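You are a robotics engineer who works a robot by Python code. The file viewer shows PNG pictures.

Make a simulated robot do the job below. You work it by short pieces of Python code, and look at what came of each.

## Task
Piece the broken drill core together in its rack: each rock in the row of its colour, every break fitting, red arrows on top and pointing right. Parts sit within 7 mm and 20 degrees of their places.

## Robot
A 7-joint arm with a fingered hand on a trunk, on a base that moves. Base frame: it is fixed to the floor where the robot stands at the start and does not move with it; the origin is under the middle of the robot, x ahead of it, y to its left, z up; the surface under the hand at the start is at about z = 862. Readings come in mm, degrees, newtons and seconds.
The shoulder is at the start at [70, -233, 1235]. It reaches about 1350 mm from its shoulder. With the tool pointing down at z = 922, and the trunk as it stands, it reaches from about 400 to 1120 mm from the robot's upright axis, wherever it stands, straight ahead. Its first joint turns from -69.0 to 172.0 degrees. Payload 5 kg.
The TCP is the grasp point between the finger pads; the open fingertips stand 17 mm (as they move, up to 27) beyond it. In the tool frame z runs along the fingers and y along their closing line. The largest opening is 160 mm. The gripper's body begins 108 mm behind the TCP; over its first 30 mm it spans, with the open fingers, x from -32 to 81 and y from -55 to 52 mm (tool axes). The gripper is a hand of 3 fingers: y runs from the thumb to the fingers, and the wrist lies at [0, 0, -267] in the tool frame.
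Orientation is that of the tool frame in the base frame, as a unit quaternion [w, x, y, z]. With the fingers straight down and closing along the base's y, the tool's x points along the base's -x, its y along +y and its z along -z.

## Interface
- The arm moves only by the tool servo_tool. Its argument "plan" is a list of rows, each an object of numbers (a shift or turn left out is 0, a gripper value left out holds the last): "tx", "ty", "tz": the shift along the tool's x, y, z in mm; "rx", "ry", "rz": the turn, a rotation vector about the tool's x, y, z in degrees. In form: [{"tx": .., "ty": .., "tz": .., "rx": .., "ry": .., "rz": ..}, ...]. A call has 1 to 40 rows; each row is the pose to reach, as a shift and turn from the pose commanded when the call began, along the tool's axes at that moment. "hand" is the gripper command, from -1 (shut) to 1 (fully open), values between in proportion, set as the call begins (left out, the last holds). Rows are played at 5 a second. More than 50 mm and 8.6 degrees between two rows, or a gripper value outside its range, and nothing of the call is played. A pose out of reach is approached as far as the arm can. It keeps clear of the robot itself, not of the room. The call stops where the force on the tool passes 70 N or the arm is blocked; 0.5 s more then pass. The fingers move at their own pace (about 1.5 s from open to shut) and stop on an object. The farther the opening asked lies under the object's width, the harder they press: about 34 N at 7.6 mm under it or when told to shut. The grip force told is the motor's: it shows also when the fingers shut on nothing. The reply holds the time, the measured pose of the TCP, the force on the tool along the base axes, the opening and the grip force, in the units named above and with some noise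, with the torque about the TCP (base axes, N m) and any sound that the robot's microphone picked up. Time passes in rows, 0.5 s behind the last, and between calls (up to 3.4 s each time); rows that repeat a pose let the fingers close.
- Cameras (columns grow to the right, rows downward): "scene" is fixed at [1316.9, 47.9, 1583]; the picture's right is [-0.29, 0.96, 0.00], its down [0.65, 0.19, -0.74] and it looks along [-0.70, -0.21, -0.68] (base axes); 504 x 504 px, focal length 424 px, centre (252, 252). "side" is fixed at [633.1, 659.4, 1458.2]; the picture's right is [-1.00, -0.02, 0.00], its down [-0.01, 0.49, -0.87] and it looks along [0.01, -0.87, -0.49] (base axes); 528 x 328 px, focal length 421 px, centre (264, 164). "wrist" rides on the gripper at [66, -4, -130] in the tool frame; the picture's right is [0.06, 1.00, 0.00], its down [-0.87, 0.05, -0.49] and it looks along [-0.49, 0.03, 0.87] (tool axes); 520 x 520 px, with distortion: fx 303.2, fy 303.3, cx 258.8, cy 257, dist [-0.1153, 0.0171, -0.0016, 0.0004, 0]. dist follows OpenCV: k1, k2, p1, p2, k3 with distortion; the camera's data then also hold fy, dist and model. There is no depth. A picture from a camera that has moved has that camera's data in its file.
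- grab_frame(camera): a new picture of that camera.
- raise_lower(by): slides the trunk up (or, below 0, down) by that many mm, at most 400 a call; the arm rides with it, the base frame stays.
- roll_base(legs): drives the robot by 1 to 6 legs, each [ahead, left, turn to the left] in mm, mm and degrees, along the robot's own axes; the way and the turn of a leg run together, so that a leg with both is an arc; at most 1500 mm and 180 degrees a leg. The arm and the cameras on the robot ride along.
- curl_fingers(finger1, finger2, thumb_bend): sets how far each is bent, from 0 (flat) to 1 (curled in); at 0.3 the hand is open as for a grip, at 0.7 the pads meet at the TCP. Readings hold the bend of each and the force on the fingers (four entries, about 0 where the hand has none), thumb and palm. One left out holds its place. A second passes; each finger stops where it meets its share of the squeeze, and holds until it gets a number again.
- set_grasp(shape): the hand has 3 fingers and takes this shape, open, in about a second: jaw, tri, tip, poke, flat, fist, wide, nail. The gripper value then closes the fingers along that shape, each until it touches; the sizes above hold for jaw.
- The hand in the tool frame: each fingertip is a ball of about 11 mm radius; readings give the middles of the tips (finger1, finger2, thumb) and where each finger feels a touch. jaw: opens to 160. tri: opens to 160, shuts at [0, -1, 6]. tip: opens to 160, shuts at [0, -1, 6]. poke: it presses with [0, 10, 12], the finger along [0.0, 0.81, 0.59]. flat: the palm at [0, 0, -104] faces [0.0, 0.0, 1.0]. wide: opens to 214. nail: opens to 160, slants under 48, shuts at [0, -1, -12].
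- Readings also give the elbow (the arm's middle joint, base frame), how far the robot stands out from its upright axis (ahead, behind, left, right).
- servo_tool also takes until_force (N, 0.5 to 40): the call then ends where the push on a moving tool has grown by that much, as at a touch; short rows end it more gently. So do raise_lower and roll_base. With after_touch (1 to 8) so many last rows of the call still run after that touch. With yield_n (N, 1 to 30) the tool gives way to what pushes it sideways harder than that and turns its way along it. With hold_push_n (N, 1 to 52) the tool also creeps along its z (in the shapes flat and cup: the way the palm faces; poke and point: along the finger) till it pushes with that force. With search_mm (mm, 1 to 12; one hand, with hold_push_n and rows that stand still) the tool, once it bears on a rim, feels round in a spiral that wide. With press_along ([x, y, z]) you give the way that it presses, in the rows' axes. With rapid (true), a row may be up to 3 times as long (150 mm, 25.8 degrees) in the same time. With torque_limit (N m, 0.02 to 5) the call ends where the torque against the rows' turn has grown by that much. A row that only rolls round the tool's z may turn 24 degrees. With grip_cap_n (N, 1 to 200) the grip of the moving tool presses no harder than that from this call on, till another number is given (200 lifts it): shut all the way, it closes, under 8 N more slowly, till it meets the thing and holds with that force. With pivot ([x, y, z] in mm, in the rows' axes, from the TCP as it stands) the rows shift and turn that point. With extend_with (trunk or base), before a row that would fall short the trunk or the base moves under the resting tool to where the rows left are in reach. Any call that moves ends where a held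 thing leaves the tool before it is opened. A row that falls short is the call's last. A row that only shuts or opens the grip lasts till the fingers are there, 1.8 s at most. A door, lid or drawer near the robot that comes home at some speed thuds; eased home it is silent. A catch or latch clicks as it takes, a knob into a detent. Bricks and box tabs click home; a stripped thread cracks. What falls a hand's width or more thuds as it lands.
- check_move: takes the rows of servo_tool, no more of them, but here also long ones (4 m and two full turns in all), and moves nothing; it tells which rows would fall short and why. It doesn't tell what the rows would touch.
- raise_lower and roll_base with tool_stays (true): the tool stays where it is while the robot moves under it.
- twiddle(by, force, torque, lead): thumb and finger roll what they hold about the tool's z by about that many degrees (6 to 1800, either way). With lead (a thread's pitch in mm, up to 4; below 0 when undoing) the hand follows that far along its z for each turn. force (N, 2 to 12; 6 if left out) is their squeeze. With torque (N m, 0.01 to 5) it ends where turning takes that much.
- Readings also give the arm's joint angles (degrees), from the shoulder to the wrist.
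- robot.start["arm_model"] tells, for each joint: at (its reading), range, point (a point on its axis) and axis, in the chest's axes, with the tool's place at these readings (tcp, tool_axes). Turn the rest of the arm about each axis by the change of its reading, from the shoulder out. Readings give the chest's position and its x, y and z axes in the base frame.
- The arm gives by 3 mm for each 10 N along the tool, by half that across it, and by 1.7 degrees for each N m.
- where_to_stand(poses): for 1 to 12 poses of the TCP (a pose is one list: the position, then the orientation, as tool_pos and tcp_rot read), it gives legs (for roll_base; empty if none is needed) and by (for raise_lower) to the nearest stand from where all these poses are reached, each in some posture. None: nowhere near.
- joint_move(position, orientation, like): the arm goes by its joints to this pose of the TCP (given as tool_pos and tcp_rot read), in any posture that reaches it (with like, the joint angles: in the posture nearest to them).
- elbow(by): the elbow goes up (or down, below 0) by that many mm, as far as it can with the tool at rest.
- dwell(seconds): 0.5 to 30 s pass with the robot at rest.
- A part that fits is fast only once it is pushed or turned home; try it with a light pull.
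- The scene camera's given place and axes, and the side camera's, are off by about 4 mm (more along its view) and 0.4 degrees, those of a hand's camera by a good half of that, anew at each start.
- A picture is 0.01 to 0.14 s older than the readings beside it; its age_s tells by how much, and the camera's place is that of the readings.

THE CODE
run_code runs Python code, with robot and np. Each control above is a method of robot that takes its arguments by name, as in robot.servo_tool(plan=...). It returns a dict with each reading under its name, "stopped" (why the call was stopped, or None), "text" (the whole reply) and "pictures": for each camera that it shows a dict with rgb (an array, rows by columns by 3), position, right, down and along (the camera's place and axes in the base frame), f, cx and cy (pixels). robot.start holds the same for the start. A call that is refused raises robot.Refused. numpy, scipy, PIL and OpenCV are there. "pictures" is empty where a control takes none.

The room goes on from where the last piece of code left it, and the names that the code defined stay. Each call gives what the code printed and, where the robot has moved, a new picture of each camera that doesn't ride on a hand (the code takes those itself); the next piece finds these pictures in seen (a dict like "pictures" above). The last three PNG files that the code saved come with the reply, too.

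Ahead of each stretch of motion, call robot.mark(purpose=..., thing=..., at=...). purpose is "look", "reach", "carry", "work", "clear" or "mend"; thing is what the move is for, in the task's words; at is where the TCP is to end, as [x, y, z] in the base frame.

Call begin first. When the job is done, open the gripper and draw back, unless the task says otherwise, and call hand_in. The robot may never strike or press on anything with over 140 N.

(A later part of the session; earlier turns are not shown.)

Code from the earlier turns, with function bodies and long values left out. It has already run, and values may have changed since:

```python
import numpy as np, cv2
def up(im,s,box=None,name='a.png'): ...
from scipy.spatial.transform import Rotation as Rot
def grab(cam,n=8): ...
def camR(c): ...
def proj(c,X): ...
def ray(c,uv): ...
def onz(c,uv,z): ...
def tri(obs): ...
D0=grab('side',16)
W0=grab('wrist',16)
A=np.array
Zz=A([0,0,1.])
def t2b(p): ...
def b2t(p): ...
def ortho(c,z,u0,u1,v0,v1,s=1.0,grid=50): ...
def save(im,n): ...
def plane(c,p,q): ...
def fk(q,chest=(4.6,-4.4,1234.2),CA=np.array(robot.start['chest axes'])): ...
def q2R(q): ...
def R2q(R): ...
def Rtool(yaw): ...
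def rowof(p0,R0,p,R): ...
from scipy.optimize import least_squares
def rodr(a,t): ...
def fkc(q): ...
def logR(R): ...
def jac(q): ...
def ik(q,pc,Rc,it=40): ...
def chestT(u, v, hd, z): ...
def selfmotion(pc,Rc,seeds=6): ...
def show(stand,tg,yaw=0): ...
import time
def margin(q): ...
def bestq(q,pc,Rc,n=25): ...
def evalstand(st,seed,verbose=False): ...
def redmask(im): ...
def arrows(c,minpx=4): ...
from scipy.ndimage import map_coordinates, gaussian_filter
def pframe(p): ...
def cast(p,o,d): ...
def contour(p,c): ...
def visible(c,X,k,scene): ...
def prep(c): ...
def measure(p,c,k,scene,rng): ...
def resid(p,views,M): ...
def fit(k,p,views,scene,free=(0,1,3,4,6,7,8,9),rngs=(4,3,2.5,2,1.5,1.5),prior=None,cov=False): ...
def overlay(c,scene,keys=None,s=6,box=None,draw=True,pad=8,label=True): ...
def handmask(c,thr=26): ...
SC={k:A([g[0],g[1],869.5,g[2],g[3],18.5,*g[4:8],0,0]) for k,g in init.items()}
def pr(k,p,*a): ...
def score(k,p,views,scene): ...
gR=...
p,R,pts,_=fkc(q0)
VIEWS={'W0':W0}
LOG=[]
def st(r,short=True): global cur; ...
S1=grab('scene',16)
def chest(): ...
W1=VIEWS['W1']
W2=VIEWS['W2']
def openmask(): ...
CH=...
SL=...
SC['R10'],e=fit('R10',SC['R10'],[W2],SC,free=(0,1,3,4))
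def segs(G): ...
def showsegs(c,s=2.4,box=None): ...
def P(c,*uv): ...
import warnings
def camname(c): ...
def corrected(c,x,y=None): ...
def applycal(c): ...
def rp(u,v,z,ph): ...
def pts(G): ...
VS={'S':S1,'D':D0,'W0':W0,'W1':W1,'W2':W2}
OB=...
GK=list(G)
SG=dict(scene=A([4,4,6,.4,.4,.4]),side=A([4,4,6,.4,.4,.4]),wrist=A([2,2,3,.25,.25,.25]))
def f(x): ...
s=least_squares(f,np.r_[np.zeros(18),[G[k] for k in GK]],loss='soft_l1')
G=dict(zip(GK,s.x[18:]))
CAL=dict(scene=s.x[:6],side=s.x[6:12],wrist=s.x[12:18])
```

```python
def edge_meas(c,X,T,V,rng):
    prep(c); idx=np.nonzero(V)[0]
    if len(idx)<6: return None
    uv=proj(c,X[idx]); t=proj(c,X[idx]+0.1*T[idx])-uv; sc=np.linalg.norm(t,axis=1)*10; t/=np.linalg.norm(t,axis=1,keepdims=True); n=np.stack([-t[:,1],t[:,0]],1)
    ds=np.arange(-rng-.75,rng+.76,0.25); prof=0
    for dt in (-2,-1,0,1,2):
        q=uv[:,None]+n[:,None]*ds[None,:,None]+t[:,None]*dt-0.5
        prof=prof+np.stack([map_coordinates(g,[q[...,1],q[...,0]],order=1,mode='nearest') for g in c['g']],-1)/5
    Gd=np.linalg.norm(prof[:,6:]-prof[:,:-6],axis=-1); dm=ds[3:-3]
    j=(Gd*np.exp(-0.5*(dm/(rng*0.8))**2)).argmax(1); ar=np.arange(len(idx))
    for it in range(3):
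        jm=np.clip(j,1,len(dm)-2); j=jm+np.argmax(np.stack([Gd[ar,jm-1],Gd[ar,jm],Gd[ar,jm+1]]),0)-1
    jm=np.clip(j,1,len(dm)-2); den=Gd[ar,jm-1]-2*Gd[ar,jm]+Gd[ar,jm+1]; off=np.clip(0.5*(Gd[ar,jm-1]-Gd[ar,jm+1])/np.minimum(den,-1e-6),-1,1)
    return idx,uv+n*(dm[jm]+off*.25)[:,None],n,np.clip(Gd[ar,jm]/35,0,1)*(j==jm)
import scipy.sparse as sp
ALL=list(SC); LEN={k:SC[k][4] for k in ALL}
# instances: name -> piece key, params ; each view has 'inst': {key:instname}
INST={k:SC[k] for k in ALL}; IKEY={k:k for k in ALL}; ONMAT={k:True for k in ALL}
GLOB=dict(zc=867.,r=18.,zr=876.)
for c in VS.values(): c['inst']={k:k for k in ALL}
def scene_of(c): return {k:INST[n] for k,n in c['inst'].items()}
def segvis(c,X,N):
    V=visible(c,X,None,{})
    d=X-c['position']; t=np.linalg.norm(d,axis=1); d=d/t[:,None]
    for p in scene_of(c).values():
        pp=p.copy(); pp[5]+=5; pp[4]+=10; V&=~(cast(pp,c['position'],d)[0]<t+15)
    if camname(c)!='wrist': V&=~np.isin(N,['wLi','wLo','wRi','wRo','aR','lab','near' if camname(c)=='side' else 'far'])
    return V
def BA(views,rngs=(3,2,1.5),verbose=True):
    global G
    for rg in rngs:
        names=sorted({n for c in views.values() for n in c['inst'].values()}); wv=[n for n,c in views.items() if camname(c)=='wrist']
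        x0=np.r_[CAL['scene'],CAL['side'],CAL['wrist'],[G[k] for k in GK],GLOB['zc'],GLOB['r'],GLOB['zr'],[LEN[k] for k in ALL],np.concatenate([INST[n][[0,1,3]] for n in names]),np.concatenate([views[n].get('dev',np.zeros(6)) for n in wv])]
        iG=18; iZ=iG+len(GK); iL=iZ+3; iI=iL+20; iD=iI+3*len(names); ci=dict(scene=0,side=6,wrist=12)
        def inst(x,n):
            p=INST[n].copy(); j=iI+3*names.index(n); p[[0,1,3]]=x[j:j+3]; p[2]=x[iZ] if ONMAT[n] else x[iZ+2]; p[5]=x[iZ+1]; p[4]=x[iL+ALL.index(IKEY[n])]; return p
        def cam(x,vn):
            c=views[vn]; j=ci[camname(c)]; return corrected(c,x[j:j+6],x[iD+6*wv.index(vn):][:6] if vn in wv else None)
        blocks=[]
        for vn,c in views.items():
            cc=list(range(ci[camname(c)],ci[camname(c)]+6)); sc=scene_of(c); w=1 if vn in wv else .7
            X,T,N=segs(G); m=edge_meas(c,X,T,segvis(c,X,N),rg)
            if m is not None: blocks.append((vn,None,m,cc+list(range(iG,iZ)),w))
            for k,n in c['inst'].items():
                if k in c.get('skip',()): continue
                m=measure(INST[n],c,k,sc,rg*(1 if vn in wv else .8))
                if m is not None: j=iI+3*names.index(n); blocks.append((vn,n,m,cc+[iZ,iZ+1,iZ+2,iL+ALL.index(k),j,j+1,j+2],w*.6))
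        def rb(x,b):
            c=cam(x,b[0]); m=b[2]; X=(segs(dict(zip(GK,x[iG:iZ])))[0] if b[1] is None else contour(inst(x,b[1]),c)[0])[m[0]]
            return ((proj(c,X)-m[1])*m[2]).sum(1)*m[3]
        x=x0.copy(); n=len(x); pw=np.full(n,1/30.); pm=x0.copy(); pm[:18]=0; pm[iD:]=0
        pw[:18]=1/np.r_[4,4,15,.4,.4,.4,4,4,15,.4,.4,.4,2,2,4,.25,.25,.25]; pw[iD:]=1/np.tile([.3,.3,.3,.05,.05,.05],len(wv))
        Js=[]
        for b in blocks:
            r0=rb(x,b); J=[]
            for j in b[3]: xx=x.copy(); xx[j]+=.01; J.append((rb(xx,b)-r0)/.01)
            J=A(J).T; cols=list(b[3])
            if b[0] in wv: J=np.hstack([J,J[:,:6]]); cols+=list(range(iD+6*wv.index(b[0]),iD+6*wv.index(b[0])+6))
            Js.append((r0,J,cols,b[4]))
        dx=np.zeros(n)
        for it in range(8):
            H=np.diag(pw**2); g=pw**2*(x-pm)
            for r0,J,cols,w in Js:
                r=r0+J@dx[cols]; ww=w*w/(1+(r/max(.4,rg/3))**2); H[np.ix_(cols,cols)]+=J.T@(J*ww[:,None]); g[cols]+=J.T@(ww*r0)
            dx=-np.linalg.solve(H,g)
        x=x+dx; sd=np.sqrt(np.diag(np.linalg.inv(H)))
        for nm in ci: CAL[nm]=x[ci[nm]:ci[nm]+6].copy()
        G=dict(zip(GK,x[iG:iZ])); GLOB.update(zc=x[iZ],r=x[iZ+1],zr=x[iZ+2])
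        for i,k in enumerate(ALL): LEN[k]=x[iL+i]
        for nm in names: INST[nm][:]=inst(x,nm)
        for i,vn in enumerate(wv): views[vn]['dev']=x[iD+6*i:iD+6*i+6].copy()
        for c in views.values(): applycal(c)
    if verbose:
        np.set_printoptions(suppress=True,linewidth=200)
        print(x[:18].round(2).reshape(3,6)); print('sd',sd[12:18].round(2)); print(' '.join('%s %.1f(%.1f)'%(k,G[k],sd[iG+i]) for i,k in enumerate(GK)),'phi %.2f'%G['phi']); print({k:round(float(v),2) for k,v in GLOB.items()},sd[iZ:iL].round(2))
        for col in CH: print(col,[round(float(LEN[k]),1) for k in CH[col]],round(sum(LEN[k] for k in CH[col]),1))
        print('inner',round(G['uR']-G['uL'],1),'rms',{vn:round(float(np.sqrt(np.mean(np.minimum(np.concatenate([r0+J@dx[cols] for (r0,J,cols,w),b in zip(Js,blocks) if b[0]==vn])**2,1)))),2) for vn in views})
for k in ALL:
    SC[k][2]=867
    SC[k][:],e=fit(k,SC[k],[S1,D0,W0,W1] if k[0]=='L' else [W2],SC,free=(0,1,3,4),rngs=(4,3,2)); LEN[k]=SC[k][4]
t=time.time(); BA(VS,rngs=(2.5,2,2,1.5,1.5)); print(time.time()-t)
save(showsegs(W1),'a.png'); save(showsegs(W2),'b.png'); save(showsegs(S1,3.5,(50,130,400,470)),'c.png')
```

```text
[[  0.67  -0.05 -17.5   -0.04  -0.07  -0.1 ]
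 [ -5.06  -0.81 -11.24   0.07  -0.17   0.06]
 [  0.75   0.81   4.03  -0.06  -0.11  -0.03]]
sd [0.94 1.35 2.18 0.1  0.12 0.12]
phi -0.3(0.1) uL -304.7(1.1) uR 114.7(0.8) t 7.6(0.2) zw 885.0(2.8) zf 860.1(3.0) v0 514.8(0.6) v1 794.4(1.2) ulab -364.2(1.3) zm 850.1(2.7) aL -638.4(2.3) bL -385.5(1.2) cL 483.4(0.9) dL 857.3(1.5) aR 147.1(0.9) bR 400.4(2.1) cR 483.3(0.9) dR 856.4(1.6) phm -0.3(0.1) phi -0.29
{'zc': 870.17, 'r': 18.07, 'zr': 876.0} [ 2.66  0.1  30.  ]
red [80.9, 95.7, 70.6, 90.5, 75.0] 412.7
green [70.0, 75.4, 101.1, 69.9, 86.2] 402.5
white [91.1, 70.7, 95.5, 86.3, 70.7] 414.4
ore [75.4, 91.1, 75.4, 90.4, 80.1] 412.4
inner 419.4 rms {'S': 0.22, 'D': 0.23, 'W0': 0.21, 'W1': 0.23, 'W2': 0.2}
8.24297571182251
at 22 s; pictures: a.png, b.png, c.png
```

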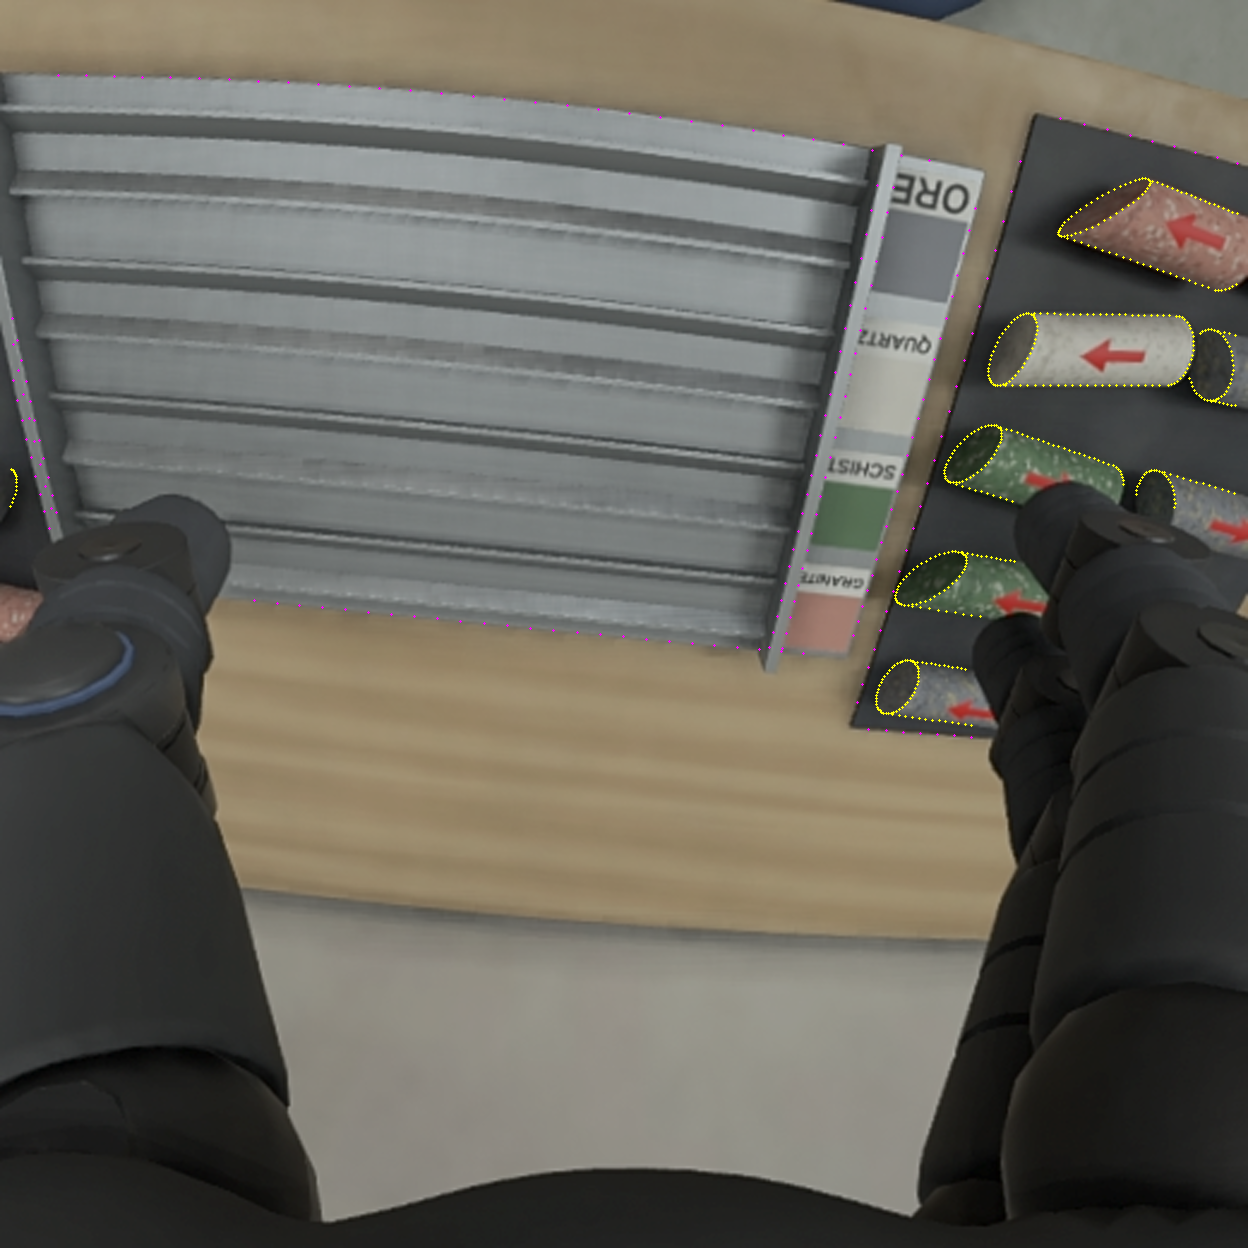

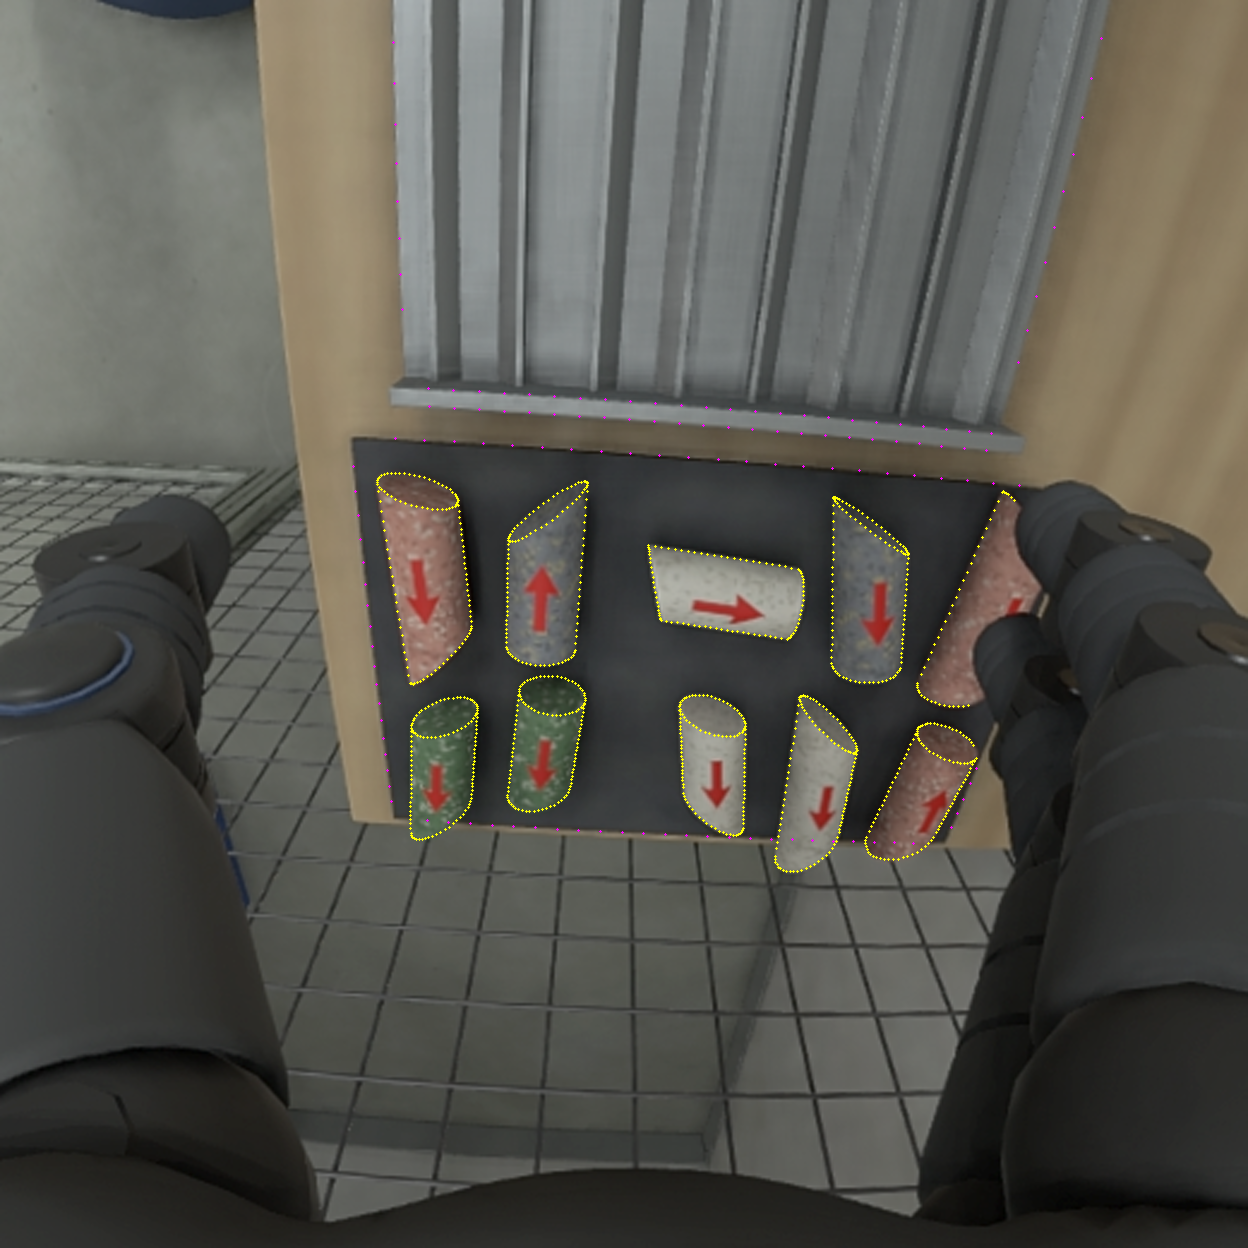

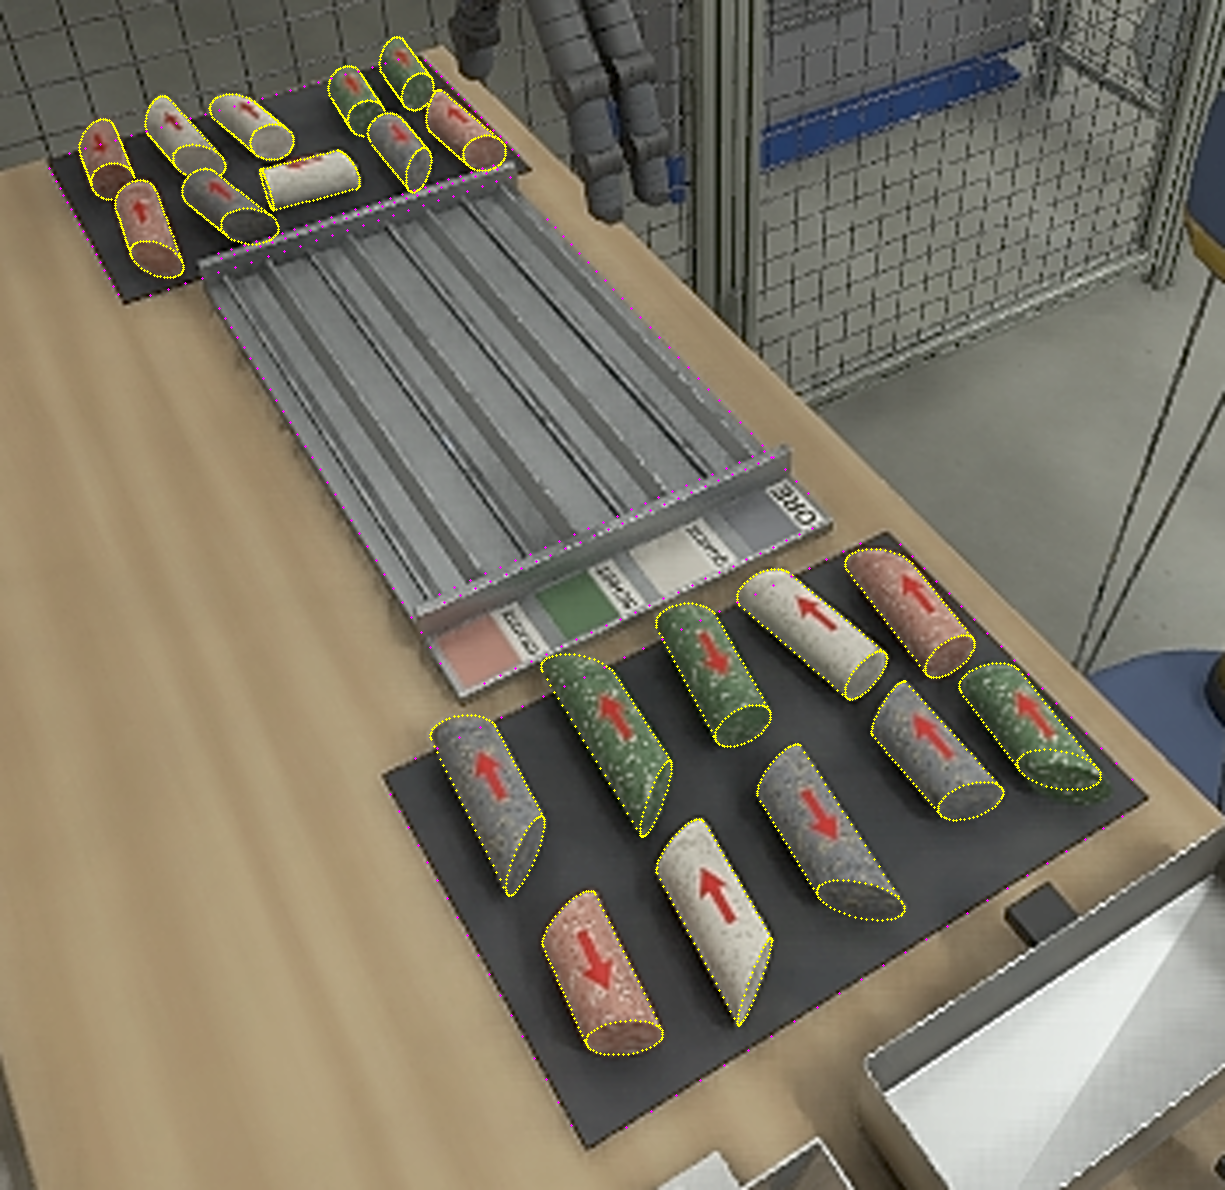

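```python
NOM=dict(L10=80,R1=95,L1=70,R9=90,R2=75,R8=70,R10=75,L4=100,L9=80,L6=85,L8=90,R6=70,R4=95,L3=85,R5=70,R7=75,L2=90,L7=75,L5=90,R3=80)
SC['L9'][0]-=5; SC['L9'][4]=LEN['L9']=80
BA(VS,rngs=(2,1.5,1.5))
for k in ALL: pr(k,SC[k])
import matplotlib; matplotlib.use('Agg'); import matplotlib.pyplot as plt
fig,ax=plt.subplots(4,1,figsize=(15,12))
for a,(n,u0,u1) in zip(ax,[('W0',-280,-180),('W1',-200,0),('W2',0,90),('S',-200,0)]):
    c=VS[n]; vv=np.arange(505,805,.25); uu=np.arange(u0,u1,2.)
    X=A([[rp(u,v,G['zf'],G['phi']) for v in (505,805)] for u in uu]); X=X[:,:1]+(X[:,1:]-X[:,:1])*((vv-505)/300)[None,:,None]
    q=proj(c,X)-.5; pf=map_coordinates(c['f32'].mean(2),[q[...,1],q[...,0]],order=1).mean(0); a.plot(vv,pf); a.set_title(n+str(b2t(c['position']).round())); a.set_xticks(range(510,805,10)); a.grid(); a.set_xlim(505,805)
    for i in range(4): a.axvline((G['v0']+G['v1'])/2+(i-1.5)*70,color='r')
plt.tight_layout(); plt.savefig('a.png',dpi=90); plt.close()
up(W1['rgb'],8,(0,20,90,230),'b.png')
KEY='fingertips at the last pose, as now bent (base frame)'
def cmd_pose():
    f=lambda **k:A(robot.check_move(plan=[k])[KEY]).mean(0)
    x=f(tx=1900)-f(tx=-1900); y=f(ty=1900)-f(ty=-1900); z=f(tz=1900)-f(tz=-1900); U,_,Vt=np.linalg.svd(np.stack([x,y,z],1)); 
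    return (f(tx=0)+f(rx=180)+f(ry=180)+f(rz=180))/4,U@Vt
p,R=cmd_pose(); print(b2t(p),Rot.from_matrix(Rtool(180).T@R).as_rotvec(degrees=True),Rot.from_matrix(Rtool(180).T@q2R(cur['tcp_rot'])).as_rotvec(degrees=True))
```

```text
[[  0.78  -0.13 -17.2   -0.04  -0.06  -0.1 ]
 [ -5.11  -0.87 -10.89   0.07  -0.18   0.07]
 [  0.73   0.79   4.08  -0.05  -0.12  -0.03]]
sd [0.93 1.35 2.18 0.1  0.12 0.12]
phi -0.3(0.1) uL -304.9(1.1) uR 114.7(0.8) t 7.6(0.2) zw 884.7(2.8) zf 860.3(3.0) v0 514.9(0.6) v1 794.3(1.2) ulab -364.2(1.3) zm 850.3(2.7) aL -638.2(2.3) bL -385.5(1.2) cL 483.5(0.9) dL 857.2(1.5) aR 147.1(0.9) bR 400.3(2.1) cR 483.4(0.9) dR 856.4(1.6) phm -0.3(0.1) phi -0.29
{'zc': 870.33, 'r': 18.06, 'zr': 876.0} [ 2.67  0.1  30.  ]
red [80.9, 95.7, 70.6, 90.4, 74.9] 412.6
green [69.9, 75.3, 101.1, 80.2, 86.2] 412.7
white [91.1, 70.7, 95.5, 86.3, 70.7] 414.2
ore [75.3, 91.1, 75.3, 90.4, 80.1] 412.2
inner 419.6 rms {'S': 0.22, 'D': 0.23, 'W0': 0.21, 'W1': 0.23, 'W2': 0.2}
L1   u -571.8 v 816.1 z 870.3 yaw 174.1 L  70.6 r 18.1 tail(-0.36  0.00) head( 0.36  0.00) roll  0.0
L2   u -443.8 v 811.3 z 870.3 yaw  -3.7 L  91.1 r 18.1 tail(-0.84  0.00) head( 0.36  0.00) roll  0.0
L3   u -574.0 v 744.1 z 870.3 yaw  -5.5 L  86.3 r 18.1 tail(-0.84  0.00) head(-0.36  0.00) roll  0.0
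L4   u -446.0 v 732.5 z 870.3 yaw  -3.1 L 101.1 r 18.1 tail(-0.84  0.00) head( 0.84  0.00) roll  0.0
L5   u -564.3 v 670.8 z 870.3 yaw 174.0 L  90.4 r 18.1 tail(-0.36  0.00) head( 0.84  0.00) roll  0.0
L6   u -438.8 v 659.7 z 870.3 yaw 171.1 L  86.2 r 18.1 tail( 0.36  0.00) head( 0.00  0.00) roll  0.0
L7   u -555.5 v 585.8 z 870.3 yaw  -0.3 L  75.3 r 18.1 tail( 0.36  0.00) head(-0.36  0.00) roll  0.0
L8   u -445.1 v 589.3 z 870.3 yaw   8.6 L  91.1 r 18.1 tail( 0.00  0.00) head( 0.36  0.00) roll  0.0
L9   u -574.6 v 526.4 z 870.3 yaw  -6.8 L  80.2 r 18.1 tail( 0.84  0.00) head( 0.36  0.00) roll  0.0
L10  u -466.0 v 526.2 z 870.3 yaw  -5.7 L  80.9 r 18.1 tail( 0.00  0.00) head( 0.84  0.00) roll  0.0
R1   u  211.3 v 812.2 z 870.3 yaw  -6.7 L  95.7 r 18.1 tail( 0.84  0.00) head(-0.36  0.00) roll  0.0
R2   u  335.5 v 811.6 z 870.3 yaw 174.3 L  74.9 r 18.1 tail(-0.84  0.00) head( 0.00  0.00) roll  0.0
R3   u  207.5 v 745.2 z 870.3 yaw  11.4 L  80.1 r 18.1 tail( 0.84  0.00) head( 0.00  0.00) roll  0.0
R4   u  335.9 v 744.7 z 870.3 yaw   4.0 L  95.5 r 18.1 tail( 0.84  0.00) head(-0.84  0.00) roll  0.0
R5   u  209.8 v 670.5 z 870.3 yaw  84.1 L  70.7 r 18.1 tail(-0.36  0.00) head( 0.00  0.00) roll  0.0
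R6   u  320.7 v 679.7 z 870.3 yaw   8.2 L  70.7 r 18.1 tail( 0.36  0.00) head( 0.84  0.00) roll  0.0
R7   u  209.6 v 580.0 z 870.3 yaw 178.6 L  75.3 r 18.1 tail( 0.00  0.00) head(-0.84  0.00) roll  0.0
R8   u  312.6 v 582.2 z 870.3 yaw  -5.5 L  69.9 r 18.1 tail( 0.00  0.00) head(-0.36  0.00) roll  0.0
R9   u  210.3 v 522.6 z 870.3 yaw   3.8 L  90.4 r 18.1 tail( 0.36  0.00) head(-0.84  0.00) roll  0.0
R10  u  334.8 v 522.0 z 870.3 yaw  -5.2 L  75.3 r 18.1 tail(-0.36  0.00) head(-0.84  0.00) roll  0.0
Traceback (most recent call last):
  File "code21", line 6, in <module>
    import matplotlib; matplotlib.use('Agg'); import matplotlib.pyplot as plt
    ^^^^^^^^^^^^^^^^^
ModuleNotFoundError: No module named 'matplotlib'
at 22 s; pictures: none, as the robot has not moved
```

```python
vc=(G['v0']+G['v1'])/2
im=np.full((1000,1500,3),255,np.uint8)
for j,(n,u0,u1) in enumerate([('W0',-280,-180),('W1',-200,0),('W2',0,90),('S',-200,0)]):
    c=VS[n]; vv=np.arange(505,805,.2); uu=np.arange(u0,u1,2.)
    X=A([[rp(u,v,G['zf'],G['phi']) for v in (505,805)] for u in uu]); X=X[:,:1]+(X[:,1:]-X[:,:1])*((vv-505)/300)[None,:,None]
    q=proj(c,X)-.5; pf=map_coordinates(c['f32'].mean(2),[q[...,1],q[...,0]],order=1).mean(0)
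    for v in range(510,805,10): cv2.line(im,((v-505)*5,j*250),((v-505)*5,j*250+250),(220,220,220)); cv2.putText(im,str(v),((v-505)*5-12,j*250+245),0,.4,(0,0,0))
    for i in range(4): x=int((vc+(i-1.5)*70-505)*5); cv2.line(im,(x,j*250),(x,j*250+230),(255,0,0))
    cv2.polylines(im,[np.stack([(vv-505)*5,j*250+260-pf*1.5],1).astype(np.int32)],False,(0,0,200)); cv2.putText(im,n+str(b2t(c['position']).round()),(5,j*250+15),0,.5,(0,0,0))
save(im,'a.png')
up(W1['rgb'],6,(0,20,120,230),'b.png')
KEY='fingertips at the last pose, as now bent (base frame)'
def cmd_pose():
    f=lambda **k:A(robot.check_move(plan=[k])[KEY]).mean(0)
    x=f(tx=1900)-f(tx=-1900); y=f(ty=1900)-f(ty=-1900); z=f(tz=1900)-f(tz=-1900); U,_,Vt=np.linalg.svd(np.stack([x,y,z],1)); 
    return (f(tx=0)+f(rx=180)+f(ry=180)+f(rz=180))/4,U@Vt
p,R=cmd_pose(); print(b2t(p),Rot.from_matrix(Rtool(180).T@R).as_rotvec(degrees=True),Rot.from_matrix(Rtool(180).T@q2R(cur['tcp_rot'])).as_rotvec(degrees=True))
```

```text
Traceback (most recent call last):
  File "code22", line 18, in <module>
    p,R=cmd_pose(); print(b2t(p),Rot.from_matrix(Rtool(180).T@R).as_rotvec(degrees=True),Rot.from_matrix(Rtool(180).T@q2R(cur['tcp_rot'])).as_rotvec(degrees=True))
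        ~~~~~~~~^^
  File "code22", line 16, in cmd_pose
    x=f(tx=1900)-f(tx=-1900); y=f(ty=1900)-f(ty=-1900); z=f(tz=1900)-f(tz=-1900); U,_,Vt=np.linalg.svd(np.stack([x,y,z],1));
      ~^^^^^^^^^
  File "code22", line 15, in <lambda>
    f=lambda **k:A(robot.check_move(plan=[k])[KEY]).mean(0)
                   ~~~~~~~~~~~~~~~~^^^^^^^^^^
Refused: 1900 is not a number from -1500 to 1500
at 22 s; pictures: a.png, b.png
```

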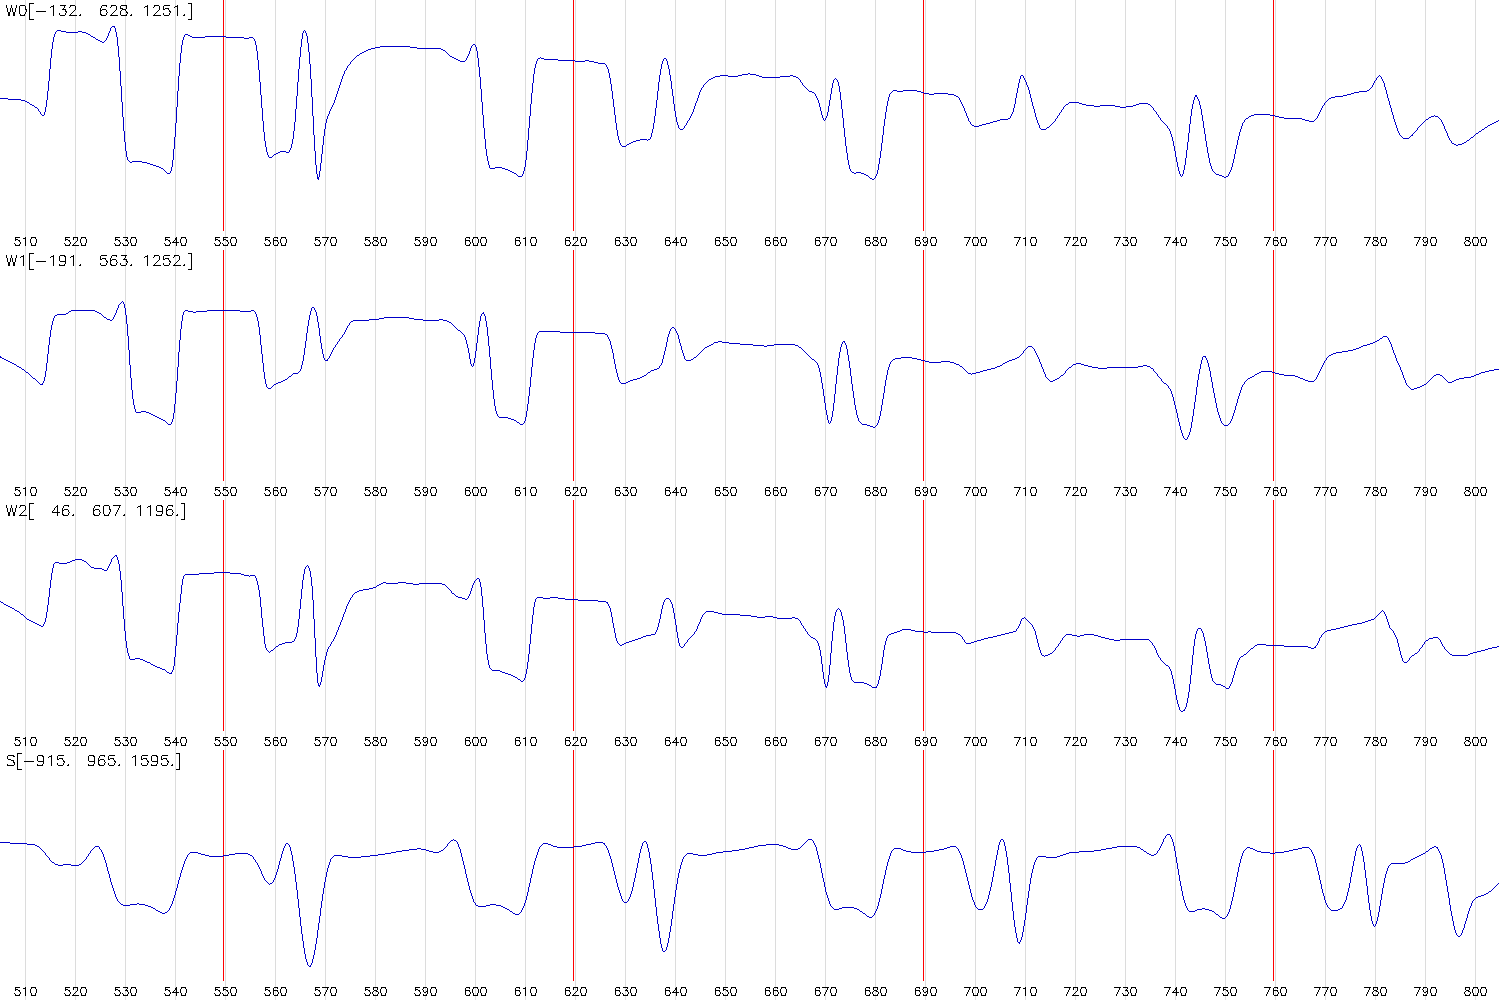

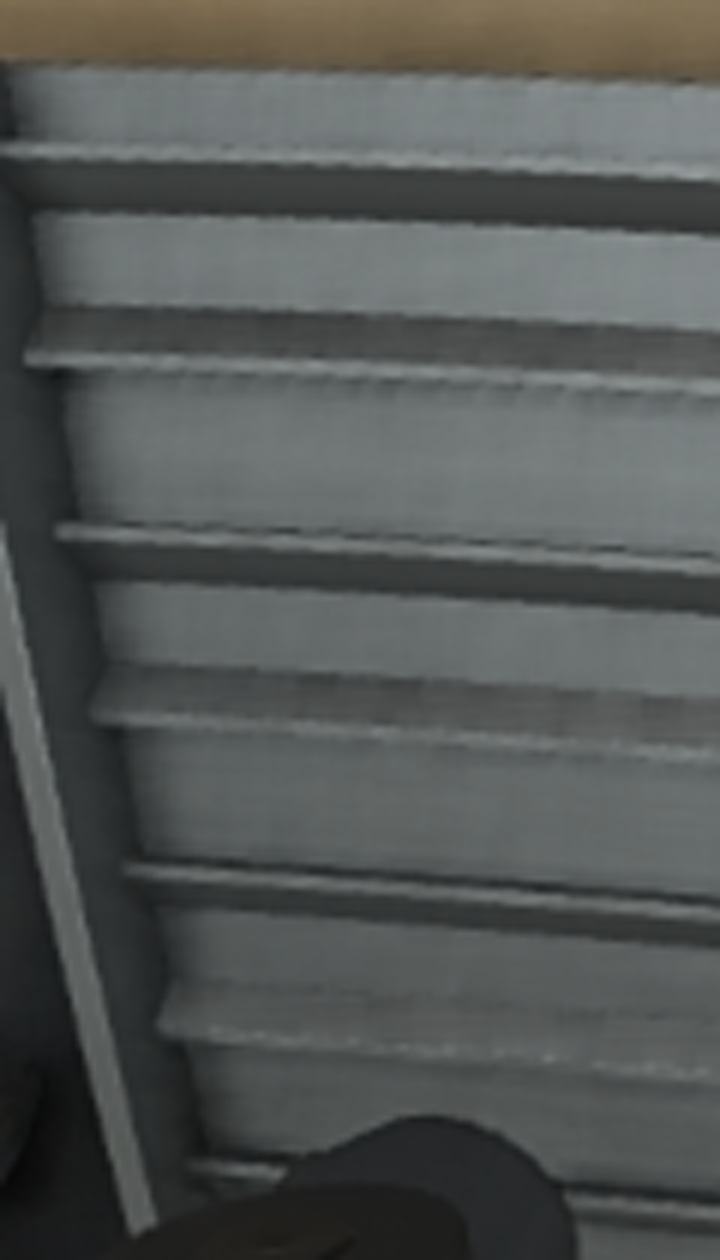

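```python
G.update(pitch=70.4,hw=8.3,vc=654.6); GK=list(G)
_segs0=segs
def segs(G):
    X,T,N=_segs0(G); s=np.linspace(G['uL']+25,G['uR']-12,30); R=rodr(Zz,np.radians(G['phi'])); o=A([-90,650,0]); Xs=[X];Ts=[T];Ns=[N]
    for i in range(4):
        for sg in (-1,1):
            P=np.stack([s,s*0+G['vc']+(i-1.5)*G['pitch']+sg*G['hw'],s*0+G['zf']],1); Xs.append(t2b((P-o)@R.T+o)); Ts.append(np.tile(t2b(R[:,0]),(30,1))); Ns.append(['gr']*30)
    return np.vstack(Xs),np.vstack(Ts),np.concatenate(Ns)
def segvis(c,X,N):
    V=visible(c,X,None,{})
    d=X-c['position']; t=np.linalg.norm(d,axis=1); d=d/t[:,None]
    for p in scene_of(c).values():
        pp=p.copy(); pp[5]+=4; pp[4]+=8; V&=~(cast(pp,c['position'],d)[0]<t+15)
    if camname(c)!='wrist': V&=~np.isin(N,['wLi','wLo','wRi','wRo','aR','lab','gr','near' if camname(c)=='side' else 'far'])
    else:
        cb=b2t(c['position']); Xt=b2t(X)
        V&=~((N=='gr')&(np.abs(Xt[:,1]-cb[1])>0.75*(cb[2]-Xt[:,2])))
        for uw in (G['uL']-4,G['uR']+4):   # hidden behind a wall
            s=(uw-cb[0])/(Xt[:,0]-cb[0]); zz=cb[2]+s*(Xt[:,2]-cb[2]); V&=~((s>0)&(s<1)&(zz<G['zw']+8)&~np.char.startswith(N,'w'))
    return V
def cmd_pose():
    f=lambda **k:A(robot.check_move(plan=[k])[KEY]).mean(0)
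    x=f(tx=1500)-f(tx=-1500); y=f(ty=1500)-f(ty=-1500); z=f(tz=1500)-f(tz=-1500); U,_,Vt=np.linalg.svd(np.stack([x,y,z],1)); 
    return (f(tx=0)+f(rx=180)+f(ry=180)+f(rz=180))/4,U@Vt
p,R=cmd_pose(); print(b2t(p),Rot.from_matrix(Rtool(180).T@R).as_rotvec(degrees=True),Rot.from_matrix(Rtool(180).T@q2R(cur['tcp_rot'])).as_rotvec(degrees=True))
BA(VS,rngs=(2,1.5))
def Rt(yaw,tilt=0.): return Rtool(yaw)@rodr(A([1.,0,0]),np.radians(tilt))
def spline(W,rad=30):
    """polyline of [u,v,z] with rounded corners, densely sampled"""
    W=A(W,float); out=[W[0]]
    for i in range(1,len(W)-1):
        a,b=W[i-1]-W[i],W[i+1]-W[i]; la,lb=np.linalg.norm(a),np.linalg.norm(b); r=rad[i-1] if np.ndim(rad) else rad
        ra,rb_=r if np.ndim(r) else (r,r)
        pa=W[i]+a/la*min(ra,la*(1 if i==1 else .5)); pb=W[i]+b/lb*min(rb_,lb*(1 if i==len(W)-2 else .5))
        out+=list(np.linspace(out[-1],pa,40)[1:]); s=np.linspace(0,1,40)[1:,None]; out+=list((1-s)**2*pa+2*s*(1-s)*W[i]+s*s*pb)
    out+=list(np.linspace(out[-1],W[-1],40)[1:]); return A(out)
def timed(P,Y,Tl,vmax=44,wmax=8.2,acc=13,v0=6,v1=3):
    """P dense path, Y yaw, Tl tilt along it -> poses of rows"""
    ds=np.maximum(np.linalg.norm(np.diff(P,axis=0),axis=1),np.hypot(np.diff(Y),np.diff(Tl))*vmax/wmax)+1e-9; S=np.r_[0,np.cumsum(ds)]
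    s=np.linspace(0,S[-1],2000); v=np.minimum(vmax,np.minimum(np.sqrt(v0**2+2*acc*s),np.sqrt(v1**2+2*acc*.7*(S[-1]-s)))); T=np.r_[0,np.cumsum(np.diff(s)/((v[1:]+v[:-1])/2))]
    n=int(np.ceil(T[-1])); sk=np.interp(np.arange(1,n+1)/n*T[-1],T,s)
    return [(A([np.interp(x,S,P[:,j]) for j in range(3)]),np.interp(x,S,Y),np.interp(x,S,Tl)) for x in sk]
def simulate(poses):
    c2,C=chest(); q=A(cur['joint angles'],float); p0,R0,_,_=fkc(q); off=p0-C.T@(A(cur['tool_pos'])-c2); ms=[];eu=[];j7=[]
    for p,y,tl in poses:
        q,ok=ik(q,C.T@(t2b(p)-c2)+off,C.T@Rt(y,tl)); ms.append(margin(q) if ok else -99); eu.append(b2t(C@fkc(q)[2][3]+c2)[0]); j7.append(q[6])
    return dict(q=q.round().astype(int).tolist(),margin=round(min(ms)),elbow_u=round(max(eu)),j7=(round(min(j7)),round(max(j7))))
CMD=dict(p=A([110,610,1070.]),yaw=180.,tilt=0.)
def rows_of(poses):
    p0=t2b(CMD['p']); R0=Rt(CMD['yaw'],CMD['tilt']); return [rowof(p0,R0,t2b(p),Rt(y,tl)) for p,y,tl in poses]
def hv(w): return float(np.clip(w/80-1,-1,1))
def run(poses,width=None,check=True,**kw):
    rows=rows_of(poses)
    if check:
        r=robot.check_move(plan=rows)
        if 'would fall short' in r: raise RuntimeError(r['would fall short'])
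    if width is not None: kw['hand']=hv(width)
    r=st(robot.servo_tool(plan=rows,**kw))
    CMD.update(p=A(poses[-1][0],float).copy(),yaw=poses[-1][1],tilt=poses[-1][2])
    extra=[l for l in r['text'].split('\n') if l.split(':')[0] not in LOG[0] and l.split(':')[0] not in ('stopped',)]
    if extra: print('  >>',extra)
    return r
def smooth(s): s=np.clip(s,0,1); return s*s*(3-2*s)
k='R7'; p=SC[k]; tg=A([p[0],p[1],930.])
P=spline([CMD['p'],tg+[0,0,45],tg],[(90,40)]); s=np.linspace(0,1,len(P))
poses=timed(P,180+(p[3]-180)*s,0*s,vmax=36); print(len(poses),simulate(poses),robot.check_move(plan=rows_of(poses))['text'])
```

```text
[ 110.08694951  610.05318729 1070.        ] [ 0.          0.         -0.00209729] [ 0.00967852  0.25600975 -0.23014108]
[[  0.82  -0.21 -17.07  -0.04  -0.06  -0.11]
 [ -5.11  -0.68 -10.79   0.06  -0.18   0.06]
 [  0.49   0.91   4.2   -0.09  -0.14  -0.05]]
sd [0.74 1.32 2.18 0.09 0.1  0.11]
phi -0.3(0.1) uL -304.9(1.1) uR 114.8(0.9) t 7.6(0.2) zw 884.4(2.9) zf 860.1(2.9) v0 514.8(0.6) v1 794.3(1.1) ulab -364.2(1.1) zm 850.2(2.8) aL -638.2(2.2) bL -385.4(1.2) cL 483.2(0.9) dL 856.9(1.4) aR 147.1(0.9) bR 400.2(2.1) cR 483.4(0.9) dR 856.4(1.6) phm -0.3(0.1) pitch 70.6(0.3) hw 8.4(0.1) vc 654.7(0.5) phi -0.30
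{'zc': 870.21, 'r': 18.06, 'zr': 876.0} [ 2.67  0.1  30.  ]
red [80.9, 95.7, 70.6, 90.4, 74.9] 412.5
green [69.9, 75.3, 101.1, 80.2, 86.2] 412.6
white [91.1, 70.7, 95.4, 86.3, 70.7] 414.2
ore [75.3, 91.1, 75.3, 90.4, 80.1] 412.2
inner 419.7 rms {'S': 0.22, 'D': 0.23, 'W0': 0.2, 'W1': 0.2, 'W2': 0.2}
8 {'q': [76, 82, -103, 97, -64, -5, 108], 'margin': 4, 'elbow_u': 303, 'j7': (108, 119)} every row is in reach
fingertips at the last pose, as now bent (base frame): [[375.0, -590.0, 924.0], [354.0, -612.0, 924.0], [231.0, -477.0, 925.0]]
at 22 s; pictures: scene, side
```

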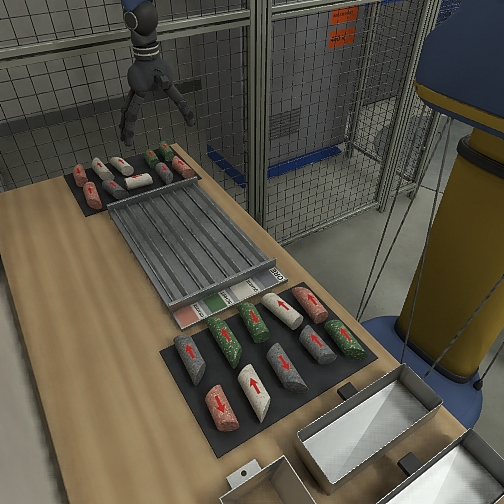

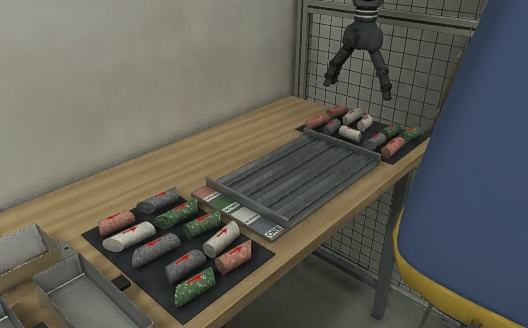

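```python
robot.mark(purpose='reach',thing='first ore piece',at=t2b([p[0],p[1],879]).tolist())
r=run(poses,width=43); print(r['fingertips'],r['bend'])
W3=grab('wrist',12); applycal(W3); up(W3['rgb'],2.4,name='a.png'); save(showsegs(W3),'b.png')
D3=grab('side',8); up(D3['rgb'],7,(300,40,450,175),'c.png')
```

```text
t24.0 stop: None tcp [210.4 578.3 930.6] yaw 178.7 tilt 0.1 F [-0.7 -0.1  0.5] w 51.7 g 4.1 q [74, 82, -100, 97, -64, -6, 108] el [300, 203, 1486]
  >> ["joints allow a turn about the tool's z of: [60.0, -280.0]"]
[[15.0, 32.3, 6.9], [-14.9, 32.7, 6.9], [-0.8, -41.8, 5.2]] [0.58, 0.58, 0.55]
at 24 s; pictures: scene, side, a.png, b.png, c.png
```

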